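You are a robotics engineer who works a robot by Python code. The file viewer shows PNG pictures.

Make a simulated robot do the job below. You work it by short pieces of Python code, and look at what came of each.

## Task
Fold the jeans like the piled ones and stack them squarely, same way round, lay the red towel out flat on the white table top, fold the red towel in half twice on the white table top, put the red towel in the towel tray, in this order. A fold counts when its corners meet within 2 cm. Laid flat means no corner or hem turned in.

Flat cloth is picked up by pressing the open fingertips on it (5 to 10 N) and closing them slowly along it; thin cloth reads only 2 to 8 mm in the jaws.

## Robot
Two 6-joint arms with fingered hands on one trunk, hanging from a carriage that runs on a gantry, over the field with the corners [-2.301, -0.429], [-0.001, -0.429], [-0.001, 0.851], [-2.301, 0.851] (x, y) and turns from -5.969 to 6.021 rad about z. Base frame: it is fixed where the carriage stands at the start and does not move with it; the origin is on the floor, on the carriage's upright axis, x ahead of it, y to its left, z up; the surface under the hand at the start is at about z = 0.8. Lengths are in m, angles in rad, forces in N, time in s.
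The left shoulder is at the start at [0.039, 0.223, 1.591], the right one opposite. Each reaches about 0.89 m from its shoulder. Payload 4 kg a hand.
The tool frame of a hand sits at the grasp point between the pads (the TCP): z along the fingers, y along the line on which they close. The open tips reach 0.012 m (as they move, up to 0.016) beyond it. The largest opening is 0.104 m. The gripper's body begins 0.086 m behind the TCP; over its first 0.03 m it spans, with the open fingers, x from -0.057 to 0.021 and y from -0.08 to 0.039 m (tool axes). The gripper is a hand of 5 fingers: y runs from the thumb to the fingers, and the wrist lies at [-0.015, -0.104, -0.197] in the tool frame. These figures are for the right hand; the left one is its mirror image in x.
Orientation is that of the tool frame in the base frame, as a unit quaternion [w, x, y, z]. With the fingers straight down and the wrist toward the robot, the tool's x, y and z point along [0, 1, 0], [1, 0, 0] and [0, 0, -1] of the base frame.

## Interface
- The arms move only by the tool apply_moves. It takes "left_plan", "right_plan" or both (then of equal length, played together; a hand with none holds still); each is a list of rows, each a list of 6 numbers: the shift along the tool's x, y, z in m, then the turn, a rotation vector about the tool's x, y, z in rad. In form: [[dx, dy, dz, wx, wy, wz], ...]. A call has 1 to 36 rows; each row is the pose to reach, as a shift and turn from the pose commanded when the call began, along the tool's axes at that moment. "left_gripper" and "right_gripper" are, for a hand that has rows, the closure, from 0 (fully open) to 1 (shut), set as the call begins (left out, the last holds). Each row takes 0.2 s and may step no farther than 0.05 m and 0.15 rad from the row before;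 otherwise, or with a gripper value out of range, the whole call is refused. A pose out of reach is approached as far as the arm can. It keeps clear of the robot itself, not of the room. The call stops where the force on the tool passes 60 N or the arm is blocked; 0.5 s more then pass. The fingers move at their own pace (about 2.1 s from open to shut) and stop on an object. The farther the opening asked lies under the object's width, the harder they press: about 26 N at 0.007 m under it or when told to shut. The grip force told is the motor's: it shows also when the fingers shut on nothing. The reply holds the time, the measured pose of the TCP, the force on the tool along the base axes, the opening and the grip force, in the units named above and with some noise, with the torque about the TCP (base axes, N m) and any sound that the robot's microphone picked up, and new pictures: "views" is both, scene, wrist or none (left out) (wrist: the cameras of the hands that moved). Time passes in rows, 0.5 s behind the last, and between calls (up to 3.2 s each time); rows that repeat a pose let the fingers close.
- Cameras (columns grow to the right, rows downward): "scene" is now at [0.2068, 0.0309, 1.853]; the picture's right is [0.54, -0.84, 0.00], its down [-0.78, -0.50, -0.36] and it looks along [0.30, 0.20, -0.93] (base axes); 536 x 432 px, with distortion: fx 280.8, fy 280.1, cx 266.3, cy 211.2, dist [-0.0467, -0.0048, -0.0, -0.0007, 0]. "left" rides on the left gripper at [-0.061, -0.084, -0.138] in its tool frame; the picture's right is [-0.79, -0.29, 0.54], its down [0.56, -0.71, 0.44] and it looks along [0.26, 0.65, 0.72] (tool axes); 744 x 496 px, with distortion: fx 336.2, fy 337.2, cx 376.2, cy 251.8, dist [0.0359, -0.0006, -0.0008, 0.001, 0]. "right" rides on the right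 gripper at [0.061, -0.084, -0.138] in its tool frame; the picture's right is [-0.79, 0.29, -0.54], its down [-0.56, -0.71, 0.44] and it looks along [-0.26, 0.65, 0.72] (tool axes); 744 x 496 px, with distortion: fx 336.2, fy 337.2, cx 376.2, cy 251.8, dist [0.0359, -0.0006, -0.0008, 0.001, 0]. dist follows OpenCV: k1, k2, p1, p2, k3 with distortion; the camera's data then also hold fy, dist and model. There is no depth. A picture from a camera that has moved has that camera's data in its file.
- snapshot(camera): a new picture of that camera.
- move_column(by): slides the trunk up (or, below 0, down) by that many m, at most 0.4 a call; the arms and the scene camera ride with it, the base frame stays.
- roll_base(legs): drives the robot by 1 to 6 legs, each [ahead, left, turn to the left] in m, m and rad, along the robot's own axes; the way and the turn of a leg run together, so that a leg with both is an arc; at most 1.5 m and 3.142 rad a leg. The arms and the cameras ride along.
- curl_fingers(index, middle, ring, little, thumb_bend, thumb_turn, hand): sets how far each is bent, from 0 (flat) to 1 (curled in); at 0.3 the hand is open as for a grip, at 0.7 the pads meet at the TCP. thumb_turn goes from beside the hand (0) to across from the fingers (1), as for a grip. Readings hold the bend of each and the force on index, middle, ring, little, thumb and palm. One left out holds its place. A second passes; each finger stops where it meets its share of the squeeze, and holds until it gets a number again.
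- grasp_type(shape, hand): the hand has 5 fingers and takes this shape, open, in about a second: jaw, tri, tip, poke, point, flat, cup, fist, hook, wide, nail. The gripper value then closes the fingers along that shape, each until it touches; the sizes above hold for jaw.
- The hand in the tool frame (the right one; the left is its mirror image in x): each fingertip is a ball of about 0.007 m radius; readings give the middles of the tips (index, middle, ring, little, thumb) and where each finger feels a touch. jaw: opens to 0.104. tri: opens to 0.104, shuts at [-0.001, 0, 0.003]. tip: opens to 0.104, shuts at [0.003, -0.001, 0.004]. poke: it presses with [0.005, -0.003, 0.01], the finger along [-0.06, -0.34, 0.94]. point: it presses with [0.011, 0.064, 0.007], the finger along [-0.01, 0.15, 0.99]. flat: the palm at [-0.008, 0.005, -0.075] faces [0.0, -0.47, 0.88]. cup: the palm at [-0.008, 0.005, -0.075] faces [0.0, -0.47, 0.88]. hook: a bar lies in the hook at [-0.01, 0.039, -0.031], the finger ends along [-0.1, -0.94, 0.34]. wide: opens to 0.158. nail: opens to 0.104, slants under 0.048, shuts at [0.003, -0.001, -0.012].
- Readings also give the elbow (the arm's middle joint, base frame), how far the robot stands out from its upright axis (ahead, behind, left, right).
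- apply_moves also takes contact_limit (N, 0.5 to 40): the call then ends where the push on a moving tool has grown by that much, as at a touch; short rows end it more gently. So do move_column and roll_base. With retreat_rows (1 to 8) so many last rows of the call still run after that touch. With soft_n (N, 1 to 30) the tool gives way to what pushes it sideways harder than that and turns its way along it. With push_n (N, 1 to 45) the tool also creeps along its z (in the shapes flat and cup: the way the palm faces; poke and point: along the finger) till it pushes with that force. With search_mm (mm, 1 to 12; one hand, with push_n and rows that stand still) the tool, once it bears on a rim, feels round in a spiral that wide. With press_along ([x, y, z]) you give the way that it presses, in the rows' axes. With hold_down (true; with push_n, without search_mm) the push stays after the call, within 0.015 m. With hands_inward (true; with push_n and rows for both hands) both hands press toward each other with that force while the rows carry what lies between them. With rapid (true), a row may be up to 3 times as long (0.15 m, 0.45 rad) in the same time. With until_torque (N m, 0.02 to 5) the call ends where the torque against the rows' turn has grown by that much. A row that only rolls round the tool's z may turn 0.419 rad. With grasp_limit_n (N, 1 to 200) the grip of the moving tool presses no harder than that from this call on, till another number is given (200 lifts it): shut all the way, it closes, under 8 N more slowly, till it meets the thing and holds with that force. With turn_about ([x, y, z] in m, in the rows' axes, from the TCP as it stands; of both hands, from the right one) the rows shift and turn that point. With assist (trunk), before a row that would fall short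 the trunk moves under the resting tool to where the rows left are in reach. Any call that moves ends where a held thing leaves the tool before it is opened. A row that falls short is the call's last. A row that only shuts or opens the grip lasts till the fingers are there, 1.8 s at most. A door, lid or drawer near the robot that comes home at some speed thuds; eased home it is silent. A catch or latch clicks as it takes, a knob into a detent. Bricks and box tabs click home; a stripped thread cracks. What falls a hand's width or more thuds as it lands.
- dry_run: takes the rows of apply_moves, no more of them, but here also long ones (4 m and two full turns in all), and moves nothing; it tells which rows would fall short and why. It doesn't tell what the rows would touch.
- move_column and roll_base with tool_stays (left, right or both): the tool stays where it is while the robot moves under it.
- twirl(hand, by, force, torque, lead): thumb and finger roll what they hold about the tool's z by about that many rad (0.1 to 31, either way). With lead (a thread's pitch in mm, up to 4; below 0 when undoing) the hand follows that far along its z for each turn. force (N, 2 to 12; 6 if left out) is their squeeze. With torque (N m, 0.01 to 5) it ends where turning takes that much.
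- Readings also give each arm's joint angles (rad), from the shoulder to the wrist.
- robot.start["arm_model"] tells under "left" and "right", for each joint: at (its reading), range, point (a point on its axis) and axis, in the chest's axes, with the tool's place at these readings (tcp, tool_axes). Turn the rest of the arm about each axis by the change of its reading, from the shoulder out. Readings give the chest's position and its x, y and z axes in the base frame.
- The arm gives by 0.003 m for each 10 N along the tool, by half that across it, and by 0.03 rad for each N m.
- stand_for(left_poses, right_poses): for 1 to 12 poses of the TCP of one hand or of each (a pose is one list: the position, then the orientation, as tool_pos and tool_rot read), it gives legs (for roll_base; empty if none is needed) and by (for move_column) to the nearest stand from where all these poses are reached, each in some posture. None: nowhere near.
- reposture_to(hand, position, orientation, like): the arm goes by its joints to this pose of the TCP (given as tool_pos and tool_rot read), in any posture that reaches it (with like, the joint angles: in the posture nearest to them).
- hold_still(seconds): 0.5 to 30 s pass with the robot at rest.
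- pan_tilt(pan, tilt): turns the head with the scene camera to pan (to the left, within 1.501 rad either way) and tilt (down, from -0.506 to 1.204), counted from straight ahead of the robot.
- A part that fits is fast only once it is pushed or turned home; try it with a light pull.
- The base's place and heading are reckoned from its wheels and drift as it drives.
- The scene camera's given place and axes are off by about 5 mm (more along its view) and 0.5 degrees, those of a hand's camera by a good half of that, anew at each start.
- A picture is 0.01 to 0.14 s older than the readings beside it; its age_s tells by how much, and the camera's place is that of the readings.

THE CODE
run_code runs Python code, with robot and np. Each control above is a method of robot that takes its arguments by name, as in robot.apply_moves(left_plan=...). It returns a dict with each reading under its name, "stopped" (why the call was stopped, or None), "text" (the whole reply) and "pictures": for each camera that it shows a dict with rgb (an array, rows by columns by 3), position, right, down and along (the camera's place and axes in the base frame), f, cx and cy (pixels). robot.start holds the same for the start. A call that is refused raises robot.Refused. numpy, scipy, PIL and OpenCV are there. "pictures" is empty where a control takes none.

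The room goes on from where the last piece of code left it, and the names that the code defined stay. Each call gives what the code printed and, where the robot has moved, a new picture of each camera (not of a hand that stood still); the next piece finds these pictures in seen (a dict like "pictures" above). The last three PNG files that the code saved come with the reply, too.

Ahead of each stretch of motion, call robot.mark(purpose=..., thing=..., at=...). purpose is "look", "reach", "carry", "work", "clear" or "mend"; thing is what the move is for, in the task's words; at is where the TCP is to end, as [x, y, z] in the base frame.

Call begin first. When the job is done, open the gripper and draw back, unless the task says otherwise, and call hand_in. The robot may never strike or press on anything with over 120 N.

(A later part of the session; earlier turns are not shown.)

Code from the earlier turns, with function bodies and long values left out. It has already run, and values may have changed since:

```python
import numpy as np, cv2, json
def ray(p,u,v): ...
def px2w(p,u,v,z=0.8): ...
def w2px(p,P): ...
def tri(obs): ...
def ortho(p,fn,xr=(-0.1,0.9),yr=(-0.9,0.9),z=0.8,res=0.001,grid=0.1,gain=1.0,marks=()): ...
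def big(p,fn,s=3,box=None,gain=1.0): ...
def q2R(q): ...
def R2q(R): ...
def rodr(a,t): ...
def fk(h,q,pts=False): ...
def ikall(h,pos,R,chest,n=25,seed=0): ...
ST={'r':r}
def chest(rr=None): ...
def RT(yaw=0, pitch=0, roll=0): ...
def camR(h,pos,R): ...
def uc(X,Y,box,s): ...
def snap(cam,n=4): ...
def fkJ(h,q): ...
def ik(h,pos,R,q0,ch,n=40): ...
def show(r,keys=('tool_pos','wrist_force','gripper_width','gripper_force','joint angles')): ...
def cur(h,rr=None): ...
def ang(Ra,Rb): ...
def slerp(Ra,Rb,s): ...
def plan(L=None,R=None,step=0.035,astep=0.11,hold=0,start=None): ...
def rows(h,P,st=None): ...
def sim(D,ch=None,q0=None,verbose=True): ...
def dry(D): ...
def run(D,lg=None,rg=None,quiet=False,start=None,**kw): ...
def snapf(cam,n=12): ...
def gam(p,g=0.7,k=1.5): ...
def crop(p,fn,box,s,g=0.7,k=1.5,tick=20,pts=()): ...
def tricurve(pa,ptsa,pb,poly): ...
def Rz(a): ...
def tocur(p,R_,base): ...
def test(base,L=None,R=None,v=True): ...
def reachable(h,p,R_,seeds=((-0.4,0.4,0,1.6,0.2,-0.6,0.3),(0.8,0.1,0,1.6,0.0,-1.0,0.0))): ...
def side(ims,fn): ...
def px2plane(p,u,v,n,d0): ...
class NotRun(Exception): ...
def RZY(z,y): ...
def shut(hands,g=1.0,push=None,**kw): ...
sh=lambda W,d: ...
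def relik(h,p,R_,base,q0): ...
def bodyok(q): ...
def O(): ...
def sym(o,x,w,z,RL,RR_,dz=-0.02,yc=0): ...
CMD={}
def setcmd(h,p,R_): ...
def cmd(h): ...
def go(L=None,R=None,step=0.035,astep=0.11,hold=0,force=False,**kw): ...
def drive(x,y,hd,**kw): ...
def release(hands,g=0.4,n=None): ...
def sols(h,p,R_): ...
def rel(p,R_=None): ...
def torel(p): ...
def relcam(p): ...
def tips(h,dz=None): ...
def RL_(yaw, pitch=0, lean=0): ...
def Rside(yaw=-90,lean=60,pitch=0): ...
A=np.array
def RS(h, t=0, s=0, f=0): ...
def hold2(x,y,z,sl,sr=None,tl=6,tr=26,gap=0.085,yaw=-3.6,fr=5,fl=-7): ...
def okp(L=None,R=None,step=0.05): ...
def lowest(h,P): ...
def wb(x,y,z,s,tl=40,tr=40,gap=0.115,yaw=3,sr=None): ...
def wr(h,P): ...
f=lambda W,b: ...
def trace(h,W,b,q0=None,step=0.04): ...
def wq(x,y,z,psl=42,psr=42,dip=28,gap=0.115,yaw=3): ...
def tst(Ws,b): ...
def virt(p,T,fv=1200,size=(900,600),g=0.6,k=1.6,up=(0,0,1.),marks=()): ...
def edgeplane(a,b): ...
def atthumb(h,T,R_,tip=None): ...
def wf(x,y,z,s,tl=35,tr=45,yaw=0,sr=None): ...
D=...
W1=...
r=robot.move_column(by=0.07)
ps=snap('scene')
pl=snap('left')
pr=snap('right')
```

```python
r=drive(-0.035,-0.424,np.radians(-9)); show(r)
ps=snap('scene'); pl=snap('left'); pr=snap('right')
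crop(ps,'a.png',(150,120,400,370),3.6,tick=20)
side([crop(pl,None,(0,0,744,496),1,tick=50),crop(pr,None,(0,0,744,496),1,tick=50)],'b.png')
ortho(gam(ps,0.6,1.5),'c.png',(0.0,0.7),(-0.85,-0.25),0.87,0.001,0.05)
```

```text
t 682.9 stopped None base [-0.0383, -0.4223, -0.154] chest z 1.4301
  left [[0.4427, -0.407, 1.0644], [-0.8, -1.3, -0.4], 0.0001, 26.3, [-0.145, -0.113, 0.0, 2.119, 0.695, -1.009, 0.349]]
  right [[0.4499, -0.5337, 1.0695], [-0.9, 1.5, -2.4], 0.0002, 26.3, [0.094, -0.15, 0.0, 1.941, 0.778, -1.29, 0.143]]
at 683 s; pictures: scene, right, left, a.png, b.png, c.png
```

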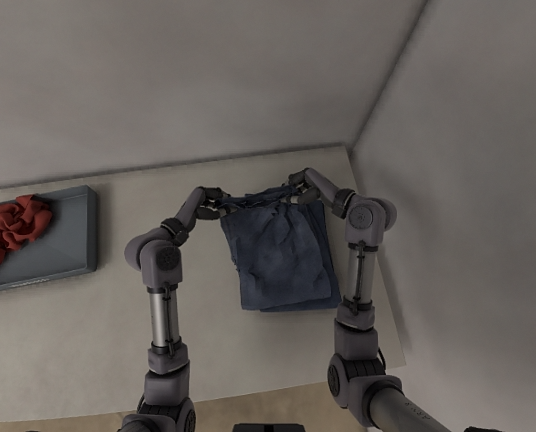

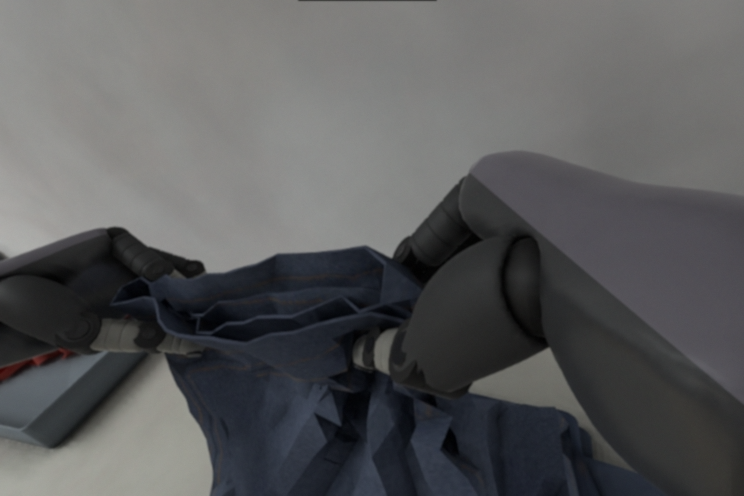

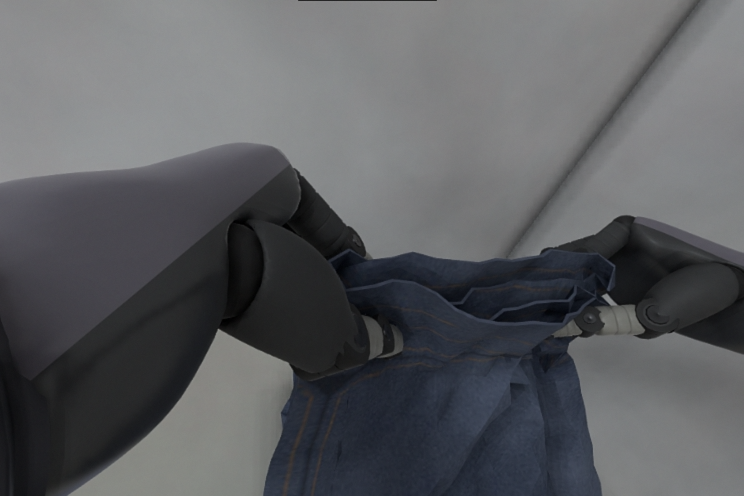

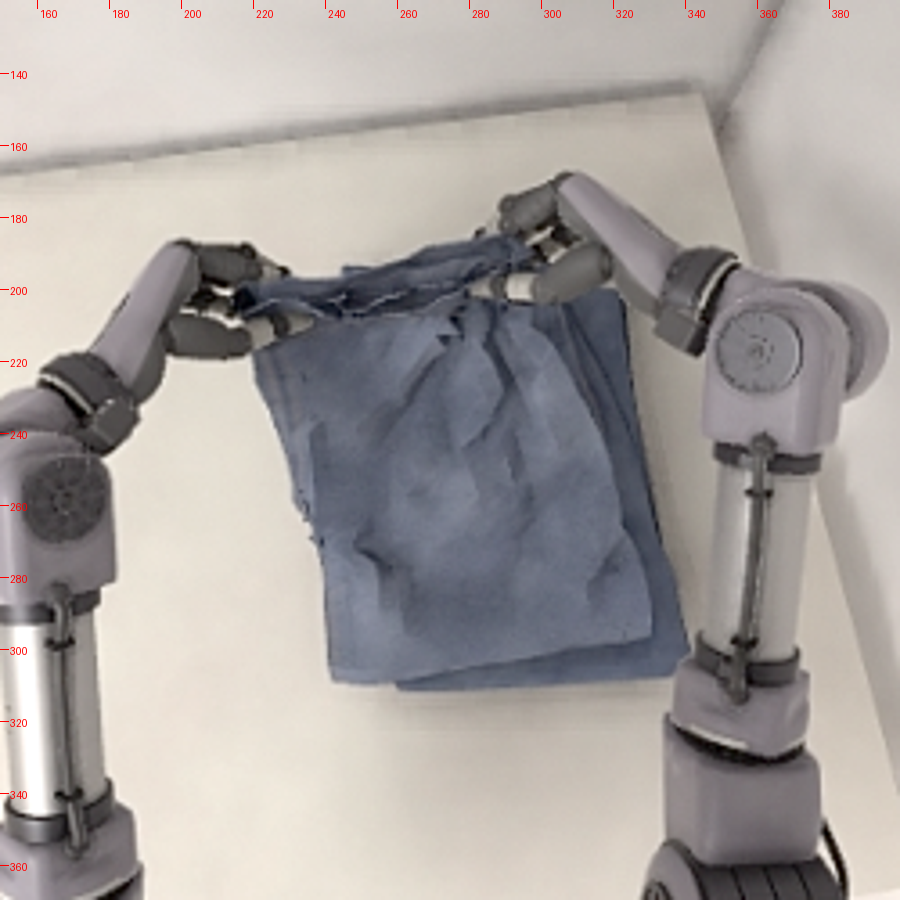

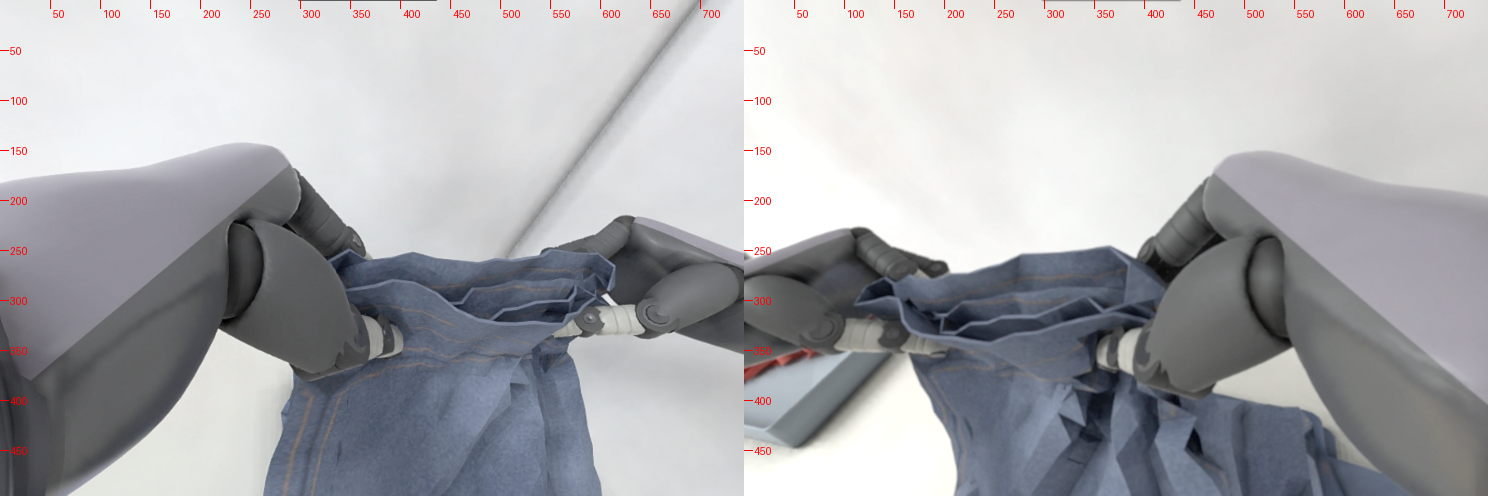

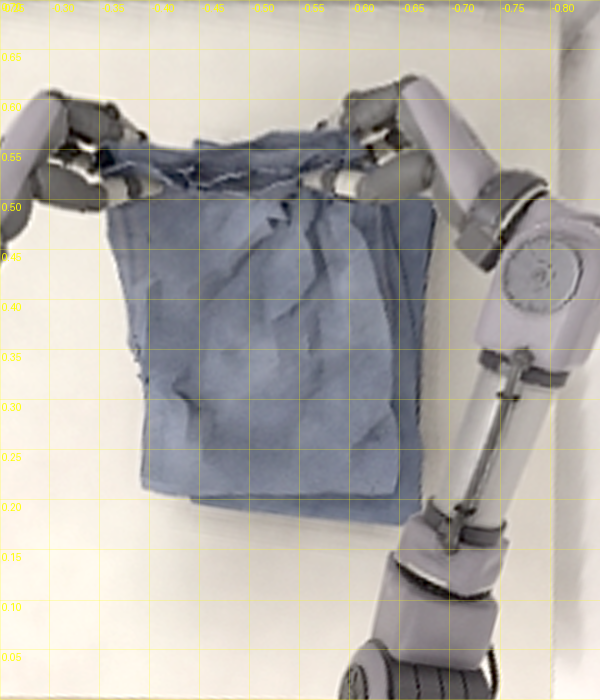

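```python
CMD.clear()
robot.mark(purpose='work',thing='jeans',at=[0.518,-0.478,0.965])
W2=[wf(0.485,-0.474,1.02,28,tl=30,tr=36,yaw=-1),wf(0.518,-0.478,0.965,55,tl=28,tr=34,yaw=-4)]
print(W2[-1][0][0].round(3),W2[-1][1][0].round(3),lowest('left',W2[-1][0]).min(),lowest('right',W2[-1][1]).min())
r=go(L=[w[0] for w in W2],R=[w[1] for w in W2],step=0.015,astep=0.1,hold=1)
ps=snap('scene'); pl=snap('left'); pr=snap('right')
side([crop(pl,None,(0,0,744,496),1,tick=50),crop(pr,None,(0,0,744,496),1,tick=50)],'b.png')
ortho(gam(ps,0.6,1.5),'c.png',(0.0,0.7),(-0.85,-0.25),0.90,0.001,0.05)
```

```text
[ 0.52  -0.415  0.965] [ 0.516 -0.541  0.965] 0.913 0.916
t 686.9 stopped None base [-0.0379, -0.4223, -0.154] chest z 1.4301
  left [[0.5214, -0.4147, 0.9652], [0.5, -2.1, 0.9], 0.0001, 25.8, [0.489, 0.009, 0.0, 1.176, 0.785, -1.545, 0.932]]
  right [[0.5177, -0.5403, 0.9665], [-0.9, 0.7, -0.6], 0.0002, 25.9, [0.752, -0.113, 0.0, 0.744, 0.637, -1.538, 0.703]]
  > left joints allow a turn about the tool's z of: [1.222, -0.873]
  > right joints allow a turn about the tool's z of: [0.349, -0.698]
at 687 s; pictures: scene, right, left, b.png, c.png
```

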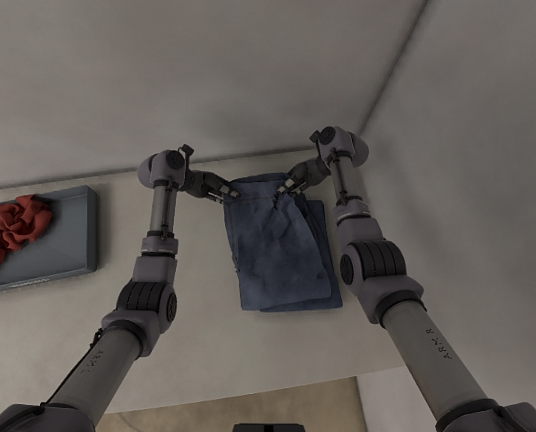

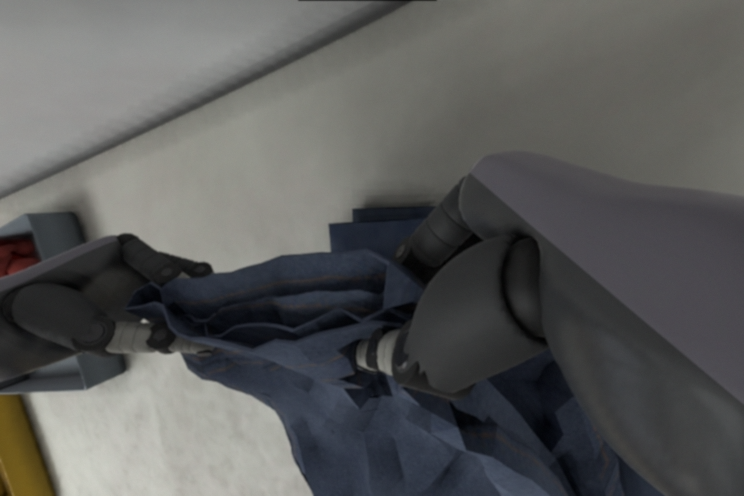

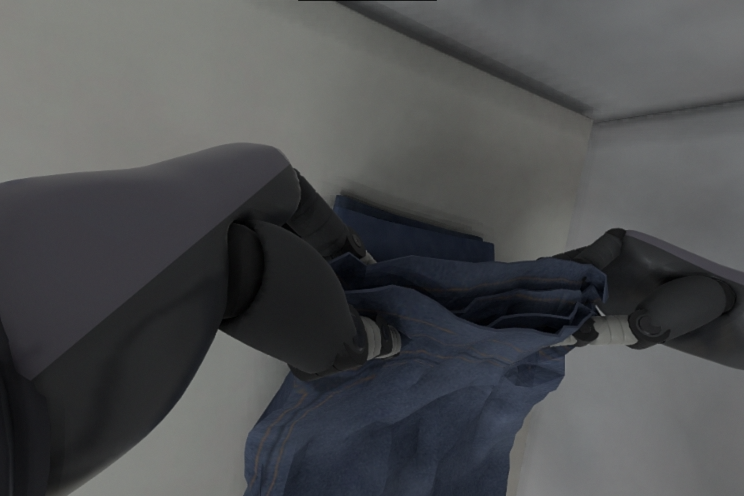

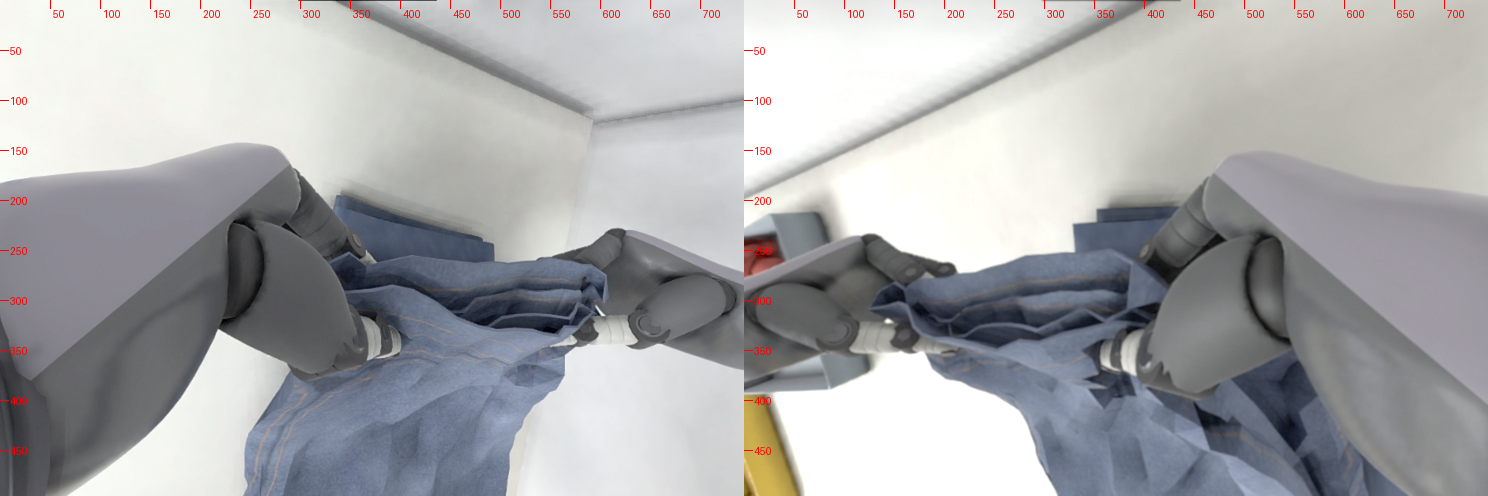

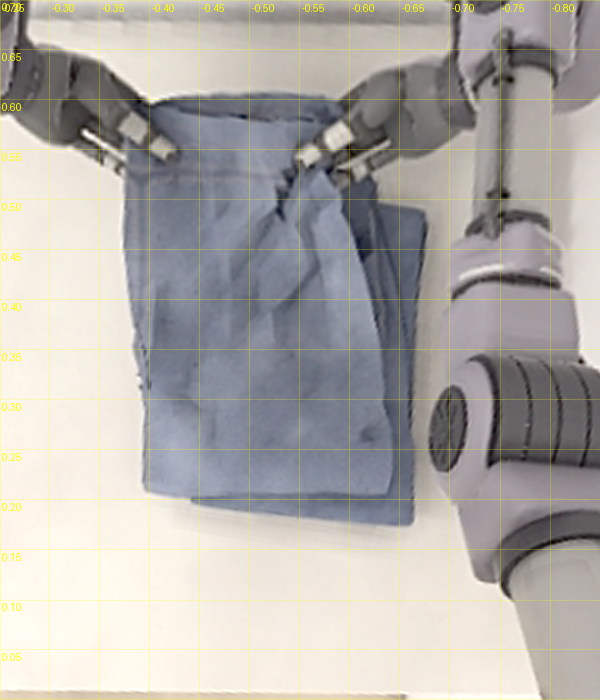

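```python
(pL,RLc),(pR,RRc)=cmd('left'),cmd('right')
for dxr in (0.015,0.005,0.0):
    WL=[(pL+A([0.02,0.08,0.0]),RLc)]; WR=[(pR+A([dxr,-0.08,0.0]),RRc)]
    d=okp(WL,WR,step=0.02); print(dxr,wr('right',WR[0]),d[:100])
    if d.startswith('every'): break
robot.mark(purpose='clear',thing='jeans',at=[0.53,-0.478,0.965])
r=release(['left','right'],0.66,n=4)
r=go(L=WL,R=WR,step=0.016,hold=2)
ps=snap('scene'); pl=snap('left'); pr=snap('right')
side([crop(pl,None,(0,0,744,496),1,tick=50),crop(pr,None,(0,0,744,496),1,tick=50)],'b.png')
ortho(gam(ps,0.6,1.5),'c.png',(0.0,0.7),(-0.85,-0.25),0.90,0.001,0.05)
```

```text
0.015 [ 0.539 -0.794  1.106] right hand would fall short: row 4, 5 (row 4: the arm is stretched; short by 0.005 m and 0.0 rad; th
0.005 [ 0.529 -0.794  1.106] every row is in reach
t 691.1 stopped None base [-0.0379, -0.4223, -0.154] chest z 1.4301
  left [[0.5412, -0.3352, 0.9643], [-0.7, 0.7, 0.8], 0.0367, 0.0, [0.552, 0.168, 0.0, 1.056, 0.929, -1.564, 0.84]]
  right [[0.5206, -0.6216, 0.9664], [-0.1, 0.3, 0.5], 0.0364, 0.0, [0.932, 0.017, 0.0, 0.405, 0.73, -1.482, 0.522]]
  > left joints allow a turn about the tool's z of: [0.873, -0.698]
  > right joints allow a turn about the tool's z of: [0.0, -0.349]
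at 691 s; pictures: scene, right, left, b.png, c.png
```

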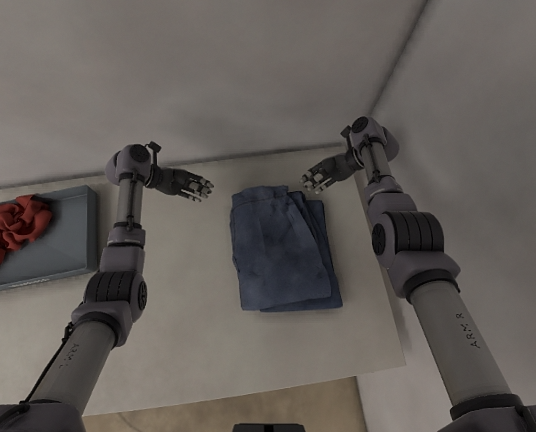

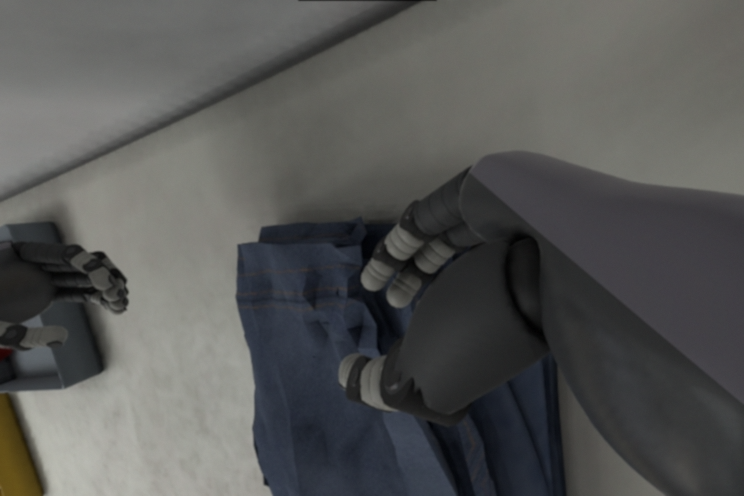

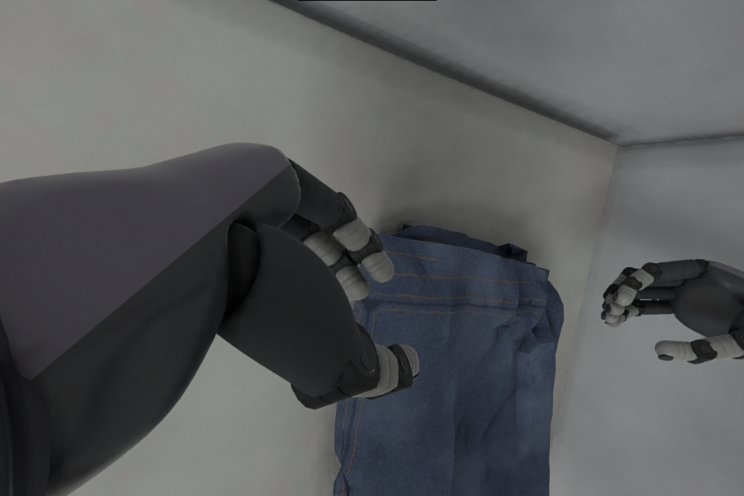

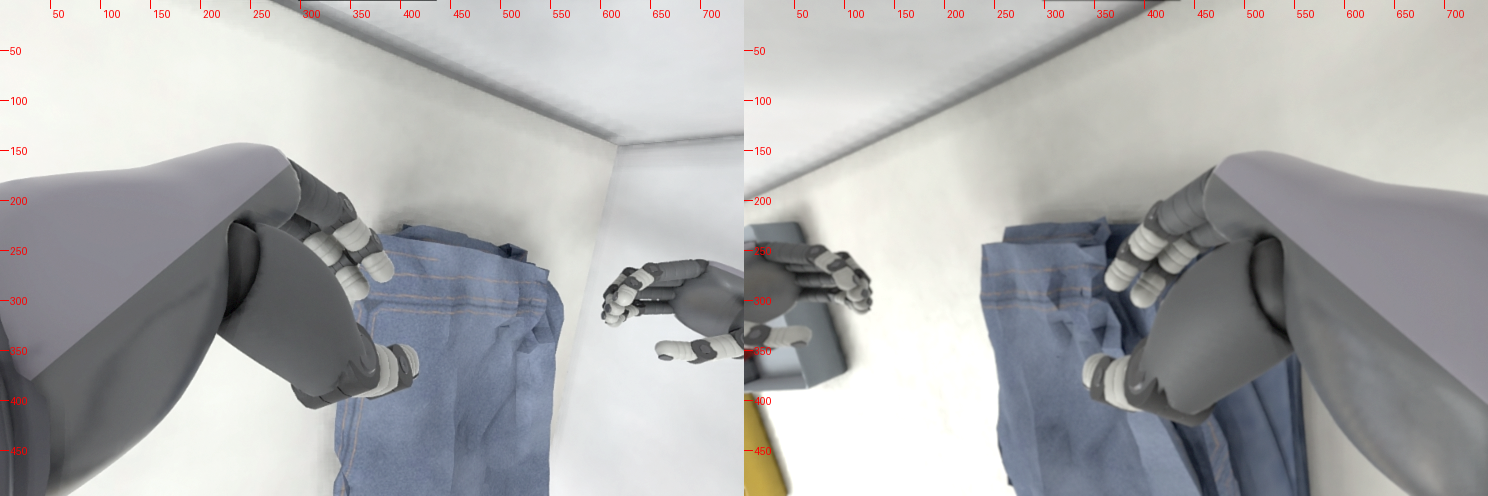

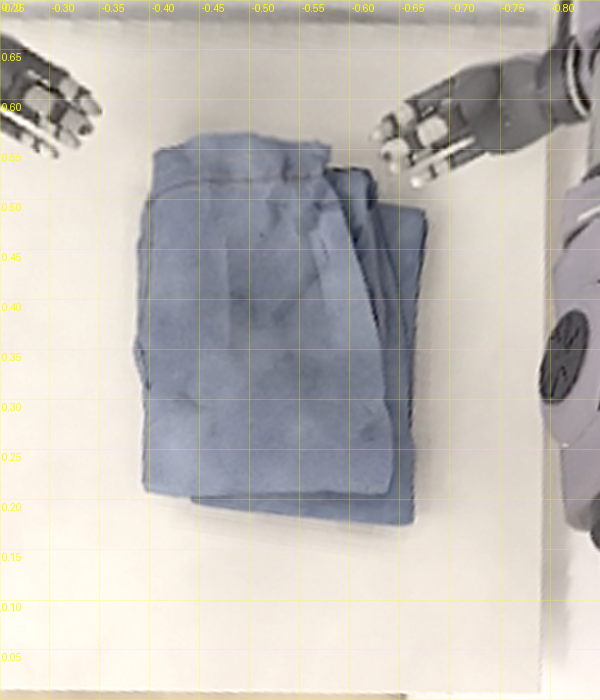

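```python
crop(ps,'a.png',(215,170,360,325),7,g=0.6,k=2.0,tick=10)
crop(pl,'b.png',(320,200,600,496),3.4,g=0.6,k=2.2,tick=20)
crop(pr,'c.png',(220,200,580,496),3,g=0.6,k=2.2,tick=20)
print(ps['position'])
```

```text
[ 0.176 -0.455  1.691]
at 691 s; pictures: a.png, b.png, c.png
```

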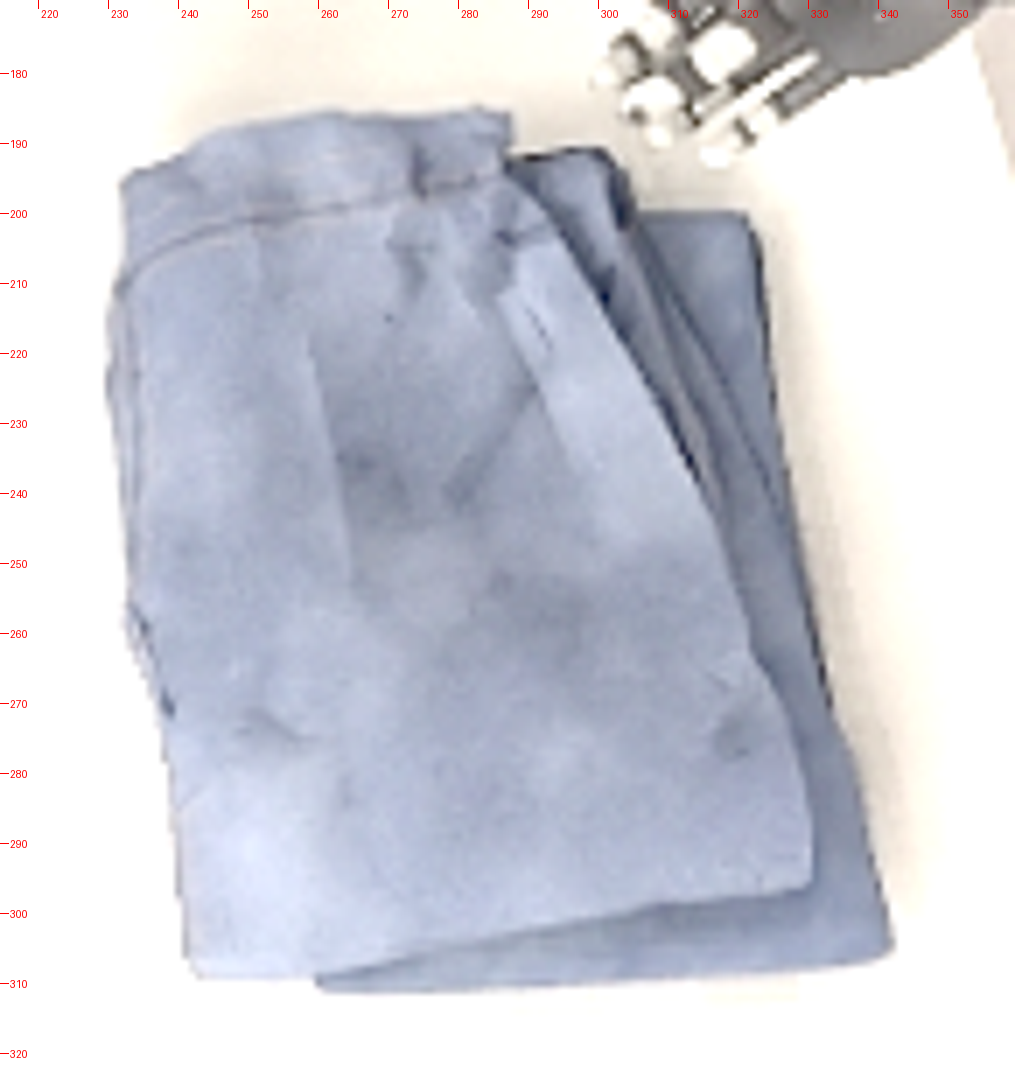

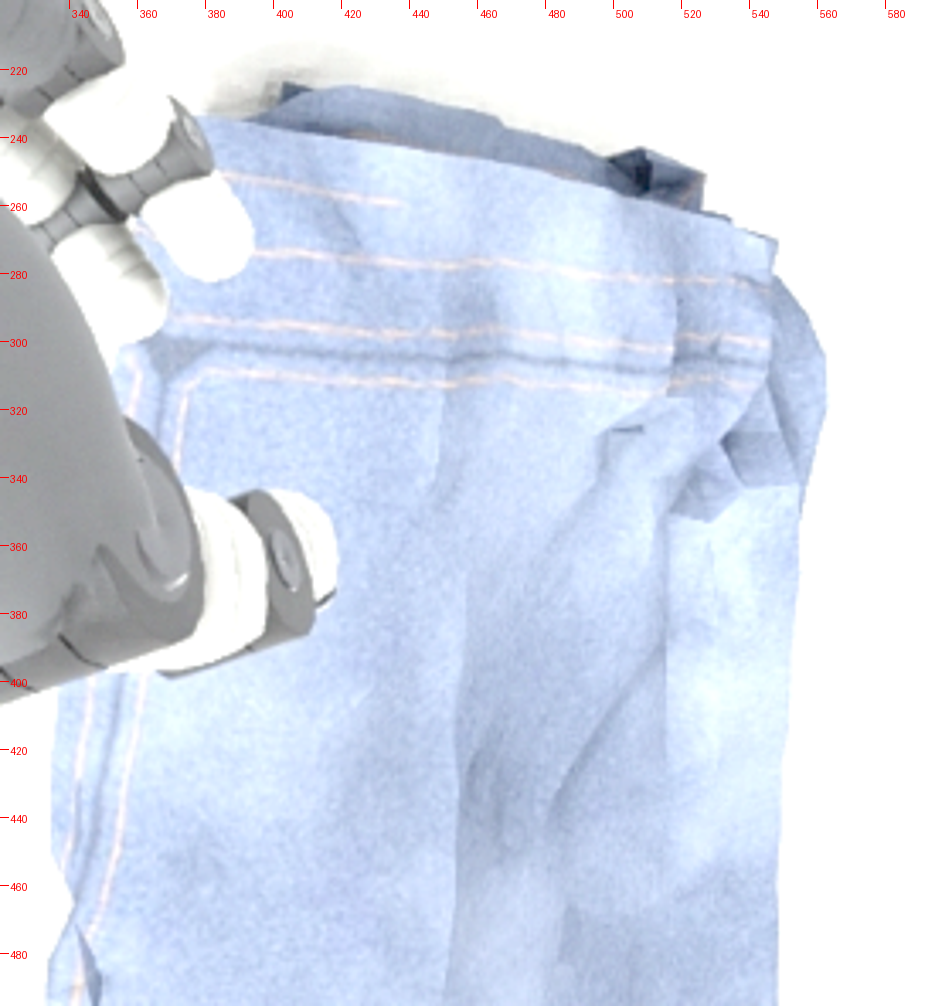

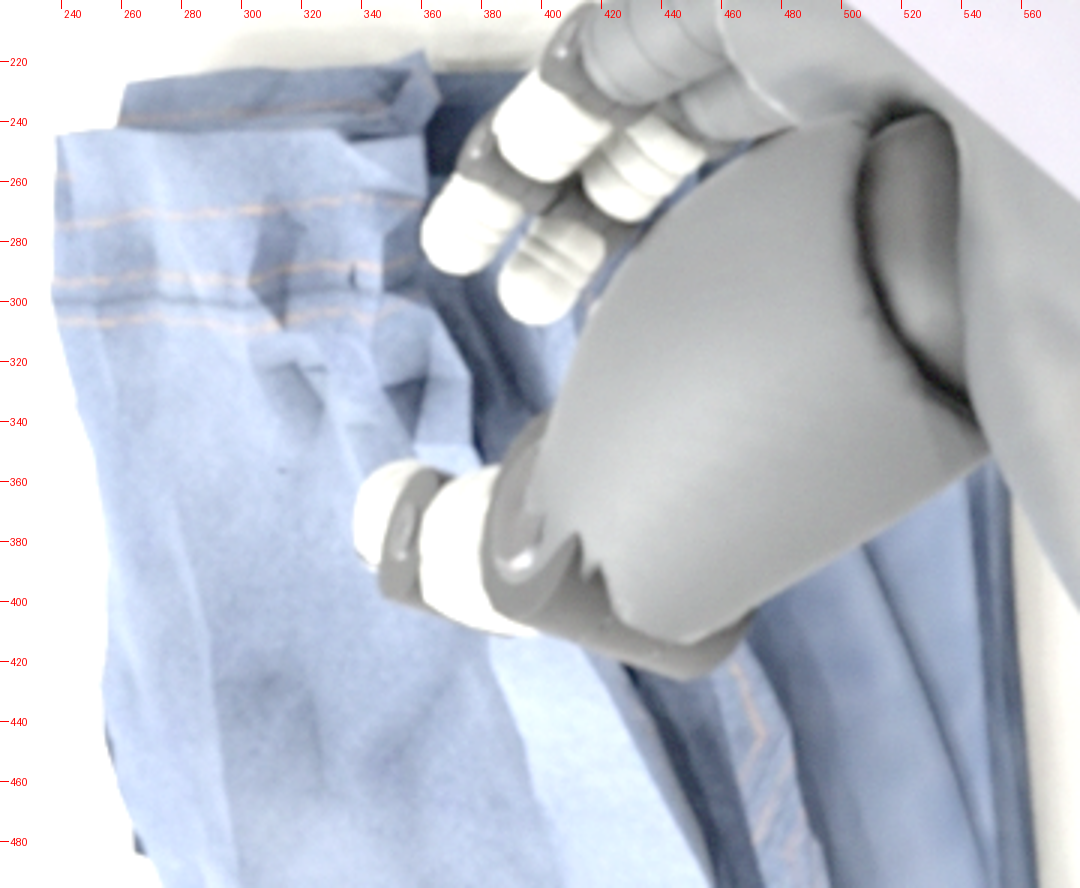

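```python
print('dot',tri([(ps,270,215),(pl,505,325),(pr,314,356)]))
print('waist R top',tri([(ps,287.5,186),(pl,548,271),(pr,360,245)]))
print('waist R low',tri([(pl,527,251),(pr,361,217)]))
print('waist L',tri([(ps,232,195),(pr,239,244)]))
print('crotch',tri([(ps,234,257),(pl,341,468)]))
mine={'wl':px2w(ps,232,195,0.91),'wr':px2w(ps,287.5,186,0.92),'f2r':px2w(ps,302,191,0.88),'cr':px2w(ps,234,258,0.90),'nl':px2w(ps,242,309,0.87),'nr':px2w(ps,330.5,296,0.875)}
pile={'f2r':px2w(ps,322,200,0.84),'nl':px2w(ps,260,311,0.82),'nr':px2w(ps,342,306,0.82)}
for k,v in mine.items(): print('mine',k,v.round(3))
for k,v in pile.items(): print('pile',k,v.round(3))
P_={'wl':(0.58,-0.445),'wr':(0.566,-0.635),'f2r':(0.515,-0.695),'cr':(0.305,-0.42),'nl':(0.20,-0.425),'nr':(0.175,-0.683)}
def fit(mine,P_):
    a=A([mine[k][:2] for k in P_ if k in mine]); b=A([P_[k] for k in P_ if k in mine]); ca,cb=a.mean(0),b.mean(0)
    H=(a-ca).T@(b-cb); th=np.arctan2(H[0,1]-H[1,0],H[0,0]+H[1,1]); R2=Rz(th)[:2,:2]
    print('centre',ca.round(3),'->',cb.round(3),'turn',np.degrees(th).round(1),'resid',((a-ca)@R2.T+cb-b).round(3).tolist()); return ca,cb,th
fit(mine,P_)
```

```text
dot (array([ 0.479, -0.52 ,  0.893]), [0.013861638861910145, 0.02227297152307188, 0.0117466937056735])
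waist R top (array([ 0.555, -0.581,  0.892]), [0.0012812411278311441, 0.0008222204331760419, 0.0014403079741430627])
waist R low (array([ 0.573, -0.574,  0.868]), [0.0009549386184859379, 0.0009549386184862993])
waist L (array([ 0.572, -0.403,  0.845]), [0.0020670450232177346, 0.0020670450232175967])
crotch (array([ 0.363, -0.385,  0.86 ]), [0.0009810848164384415, 0.00098108481643843])
mine wl [ 0.544 -0.406  0.91 ]
mine wr [ 0.543 -0.577  0.92 ]
mine f2r [ 0.538 -0.626  0.88 ]
mine cr [ 0.352 -0.389  0.9  ]
mine nl [ 0.212 -0.392  0.87 ]
mine nr [ 0.208 -0.642  0.875]
pile f2r [ 0.513 -0.694  0.84 ]
pile nl [ 0.201 -0.44   0.82 ]
pile nr [ 0.176 -0.682  0.82 ]
centre [ 0.399 -0.506] -> [ 0.39 -0.55] turn -2.6 resid [[-0.041, -0.012], [-0.035, 0.006], [0.008, 0.018], [0.043, -0.012], [0.008, -0.004], [0.018, 0.004]]
at 691 s; pictures: none, as the robot has not moved
```

```python
Rq=RT(55,0)
pR,RRc=cur('right')
WR=[(pR+A([-0.03,0.0,0.045]),slerp(RRc,Rq,0.25)),(A([0.395,-0.55,0.965]),Rq),(A([0.395,-0.55,0.93]),Rq)]
end=(A([0.385,-0.60,0.86]),Rz(np.radians(-3.5))@Rq)
D=plan(R=WR+[(A([0.395,-0.55,0.86]),Rq),end]); sim(D); d=dry(D); print(d[:200],min(wr('right',P)[1] for P in D['right']))
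if d.startswith('every'):
    robot.mark(purpose='reach',thing='jeans',at=[0.395,-0.55,0.87])
    r=go(R=WR,step=[0.02,0.03,0.018],rg=0.3,quiet=True)
    r=go(R=[(A([0.395,-0.55,0.852]),Rq)],step=0.005,contact_limit=6)
    ps=snap('scene'); pl=snap('left'); pr=snap('right')
    side([crop(pl,None,(0,0,744,496),1,tick=50),crop(pr,None,(0,0,744,496),1,tick=50)],'b.png')
    ortho(gam(ps,0.6,1.5),'c.png',(0.0,0.7),(-0.85,-0.25),0.88,0.001,0.05)
```

```text
sim right n 22 maxdq 0.30 end [ 0.07 -0.18  0.    1.58  0.39 -1.34 -1.1 ] min|q5| 1.34 bad []
right hand would fall short: row 13, 14, 15, 16, 17, 18, 19, 20, 21, 22 (row 13: the arm would meet the robot's body; short by 0.01 m and 0.122 rad; another posture of the arm reaches the last pose; w -0.79
at 691 s; pictures: scene
```

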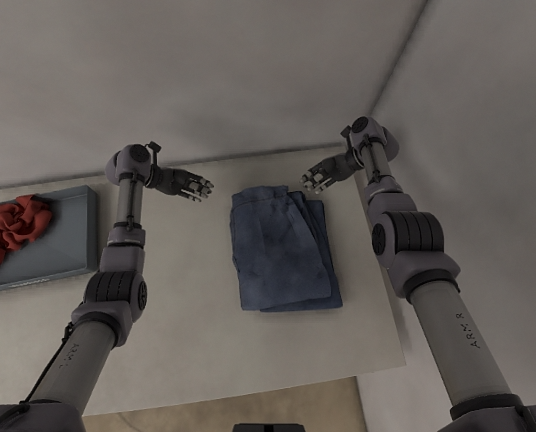

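```python
sel=None
for yaw,pit in ((80,6),(90,8),(80,12),(90,14)):
    Rq=RT(yaw,pit); c=A([0.385,-0.56])
    WR=[(pR+A([-0.03,0.0,0.045]),slerp(RRc,Rq,0.25)),(A([*c,0.965]),Rq),(A([*c,0.93]),Rq)]
    end=(A([c[0]-0.01,c[1]-0.05,0.86]),Rz(np.radians(-3.5))@Rq)
    D=plan(R=WR+[(A([*c,0.86]),Rq),end]); d=dry(D); print(yaw,pit,d.split('\n')[0][:100],min(wr('right',P)[1] for P in D['right']))
    if d.startswith('every') and sel is None: sel=(Rq,WR)
if sel:
    Rq,WR=sel
    robot.mark(purpose='reach',thing='jeans',at=[0.385,-0.56,0.87])
    r=go(R=WR,step=[0.02,0.03,0.018],rg=0.35,quiet=True)
    r=go(R=[(A([*c,0.852]),Rq)],step=0.005,contact_limit=6)
    print(np.round(tips('right'),3))
    ps=snap('scene'); pl=snap('left'); pr=snap('right')
    side([crop(pl,None,(0,0,744,496),1,tick=50),crop(pr,None,(0,0,744,496),1,tick=50)],'b.png')
    ortho(gam(ps,0.6,1.5),'c.png',(0.0,0.7),(-0.85,-0.25),0.88,0.001,0.05)
```

```text
80 6 right hand would fall short: row 20, 21, 22 (row 20: the arm would meet the robot's body; short by 0 -0.792
90 8 every row is in reach -0.794
80 12 every row is in reach -0.793
90 14 every row is in reach -0.794
t 698.9 stopped stopped in row 10 (right hand): the force on the tool changed by as much as was asked; the commanded pose now lies on the row's line, as far along as the tool got base [-0.0379, -0.4223, -0.154] chest z 1.4297
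  left [[0.5412, -0.335, 0.9643], [0.3, 0.7, 0.3], 0.0367, 0.0, [0.552, 0.168, 0.0, 1.056, 0.929, -1.564, 0.84]]
  right [[0.3865, -0.5623, 0.8922], [0.0, -0.1, 5.0], 0.0698, 0.0, [0.271, -0.162, 0.0, 1.417, 0.632, -1.747, -1.574]]
  > right joints allow a turn about the tool's z of: [0.524, -0.698]
  > stopped in row 10 (right hand): the force on the tool changed by as much as was asked; the commanded pose now lies on the row's line, as far along as the tool got
[[ 0.378 -0.52   0.894]
 [ 0.396 -0.522  0.893]
 [ 0.416 -0.521  0.897]
 [ 0.438 -0.522  0.91 ]
 [ 0.387 -0.603  0.883]]
at 699 s; pictures: scene, right, b.png, c.png
```

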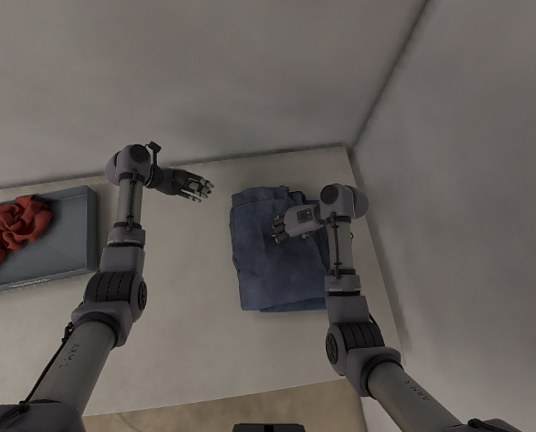

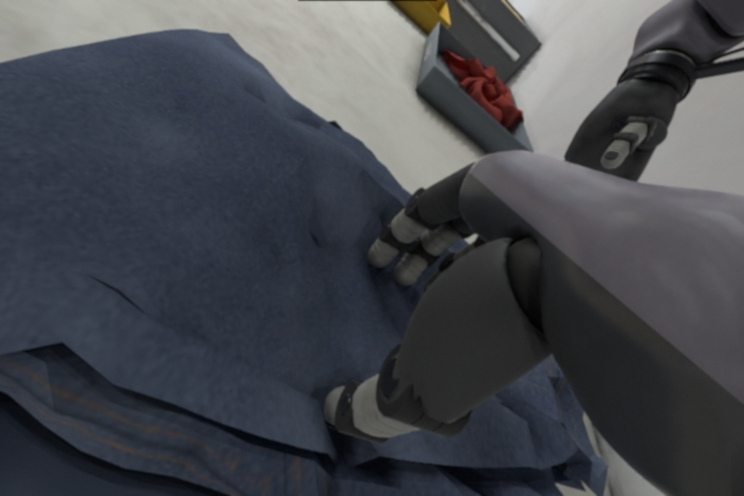

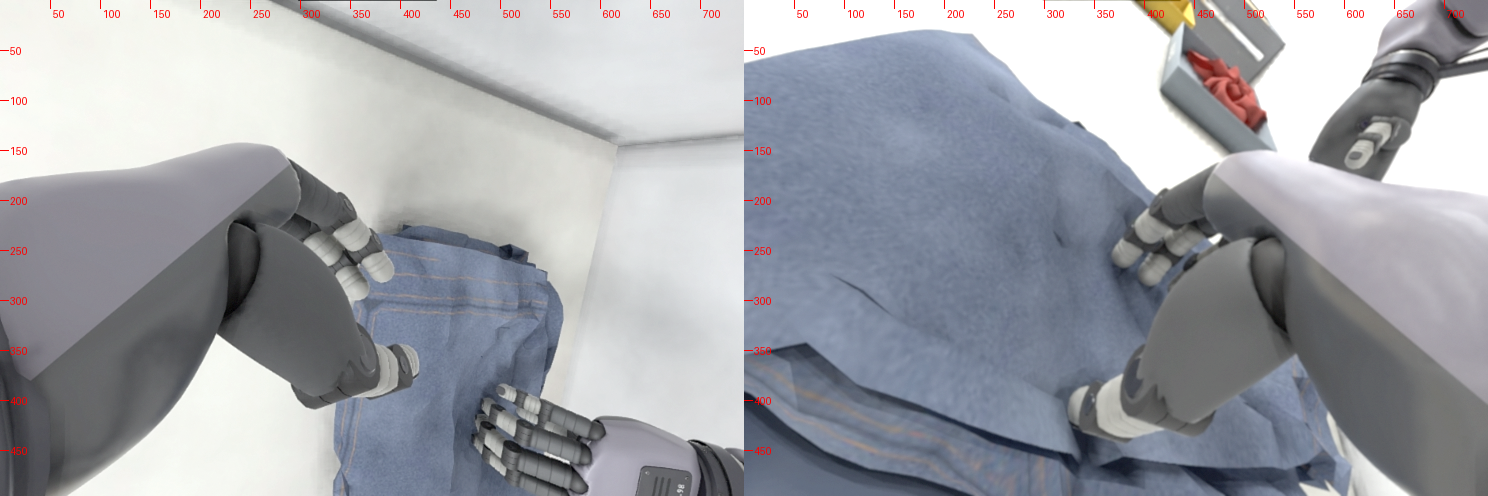

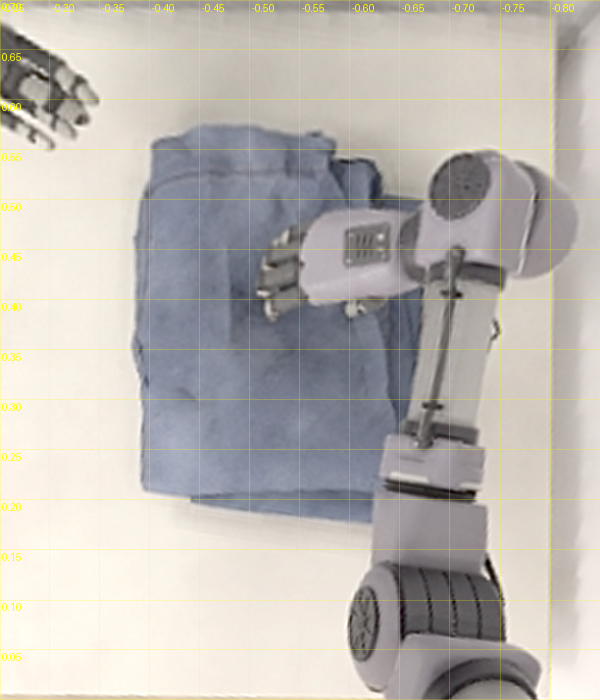

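```python
robot.mark(purpose='work',thing='jeans',at=[0.376,-0.612,0.88])
p0,R0_=cur('right'); pa=[float(v) for v in R0_.T@A([0,0,-1.])]
ps0=ps; pl0=pl
r=go(R=[(p0+A([0,-0.0008,0]),R0_),(p0+A([-0.005,-0.028,0]),Rz(np.radians(-2))@R0_)],step=[0.0002,0.005],push_n=14,press_along=pa)
print(np.round(tips('right'),3))
ps=snap('scene'); pl=snap('left'); pr=snap('right')
side([crop(pl,None,(0,0,744,496),1,tick=50),crop(pr,None,(0,0,744,496),1,tick=50)],'b.png')
side([ortho(gam(q,0.6,1.5),None,(0.1,0.65),(-0.8,-0.3),0.88,0.0008,0.05) for q in (ps0,ps)],'c.png')
```

```text
t 701.4 stopped None base [-0.0379, -0.4223, -0.154] chest z 1.4297
  left [[0.5412, -0.3349, 0.9655], [0.8, -0.4, -0.5], 0.0367, 0.0, [0.552, 0.168, 0.0, 1.056, 0.929, -1.564, 0.84]]
  right [[0.3828, -0.5855, 0.8787], [1.8, 4.8, 9.7], 0.0415, 0.7, [0.255, -0.093, 0.0, 1.41, 0.703, -1.707, -1.583]]
  > right joints allow a turn about the tool's z of: [0.873, -1.396]
[[ 0.376 -0.554  0.878]
 [ 0.393 -0.557  0.878]
 [ 0.412 -0.564  0.881]
 [ 0.431 -0.566  0.894]
 [ 0.383 -0.61   0.873]]
at 702 s; pictures: scene, right, b.png, c.png
```

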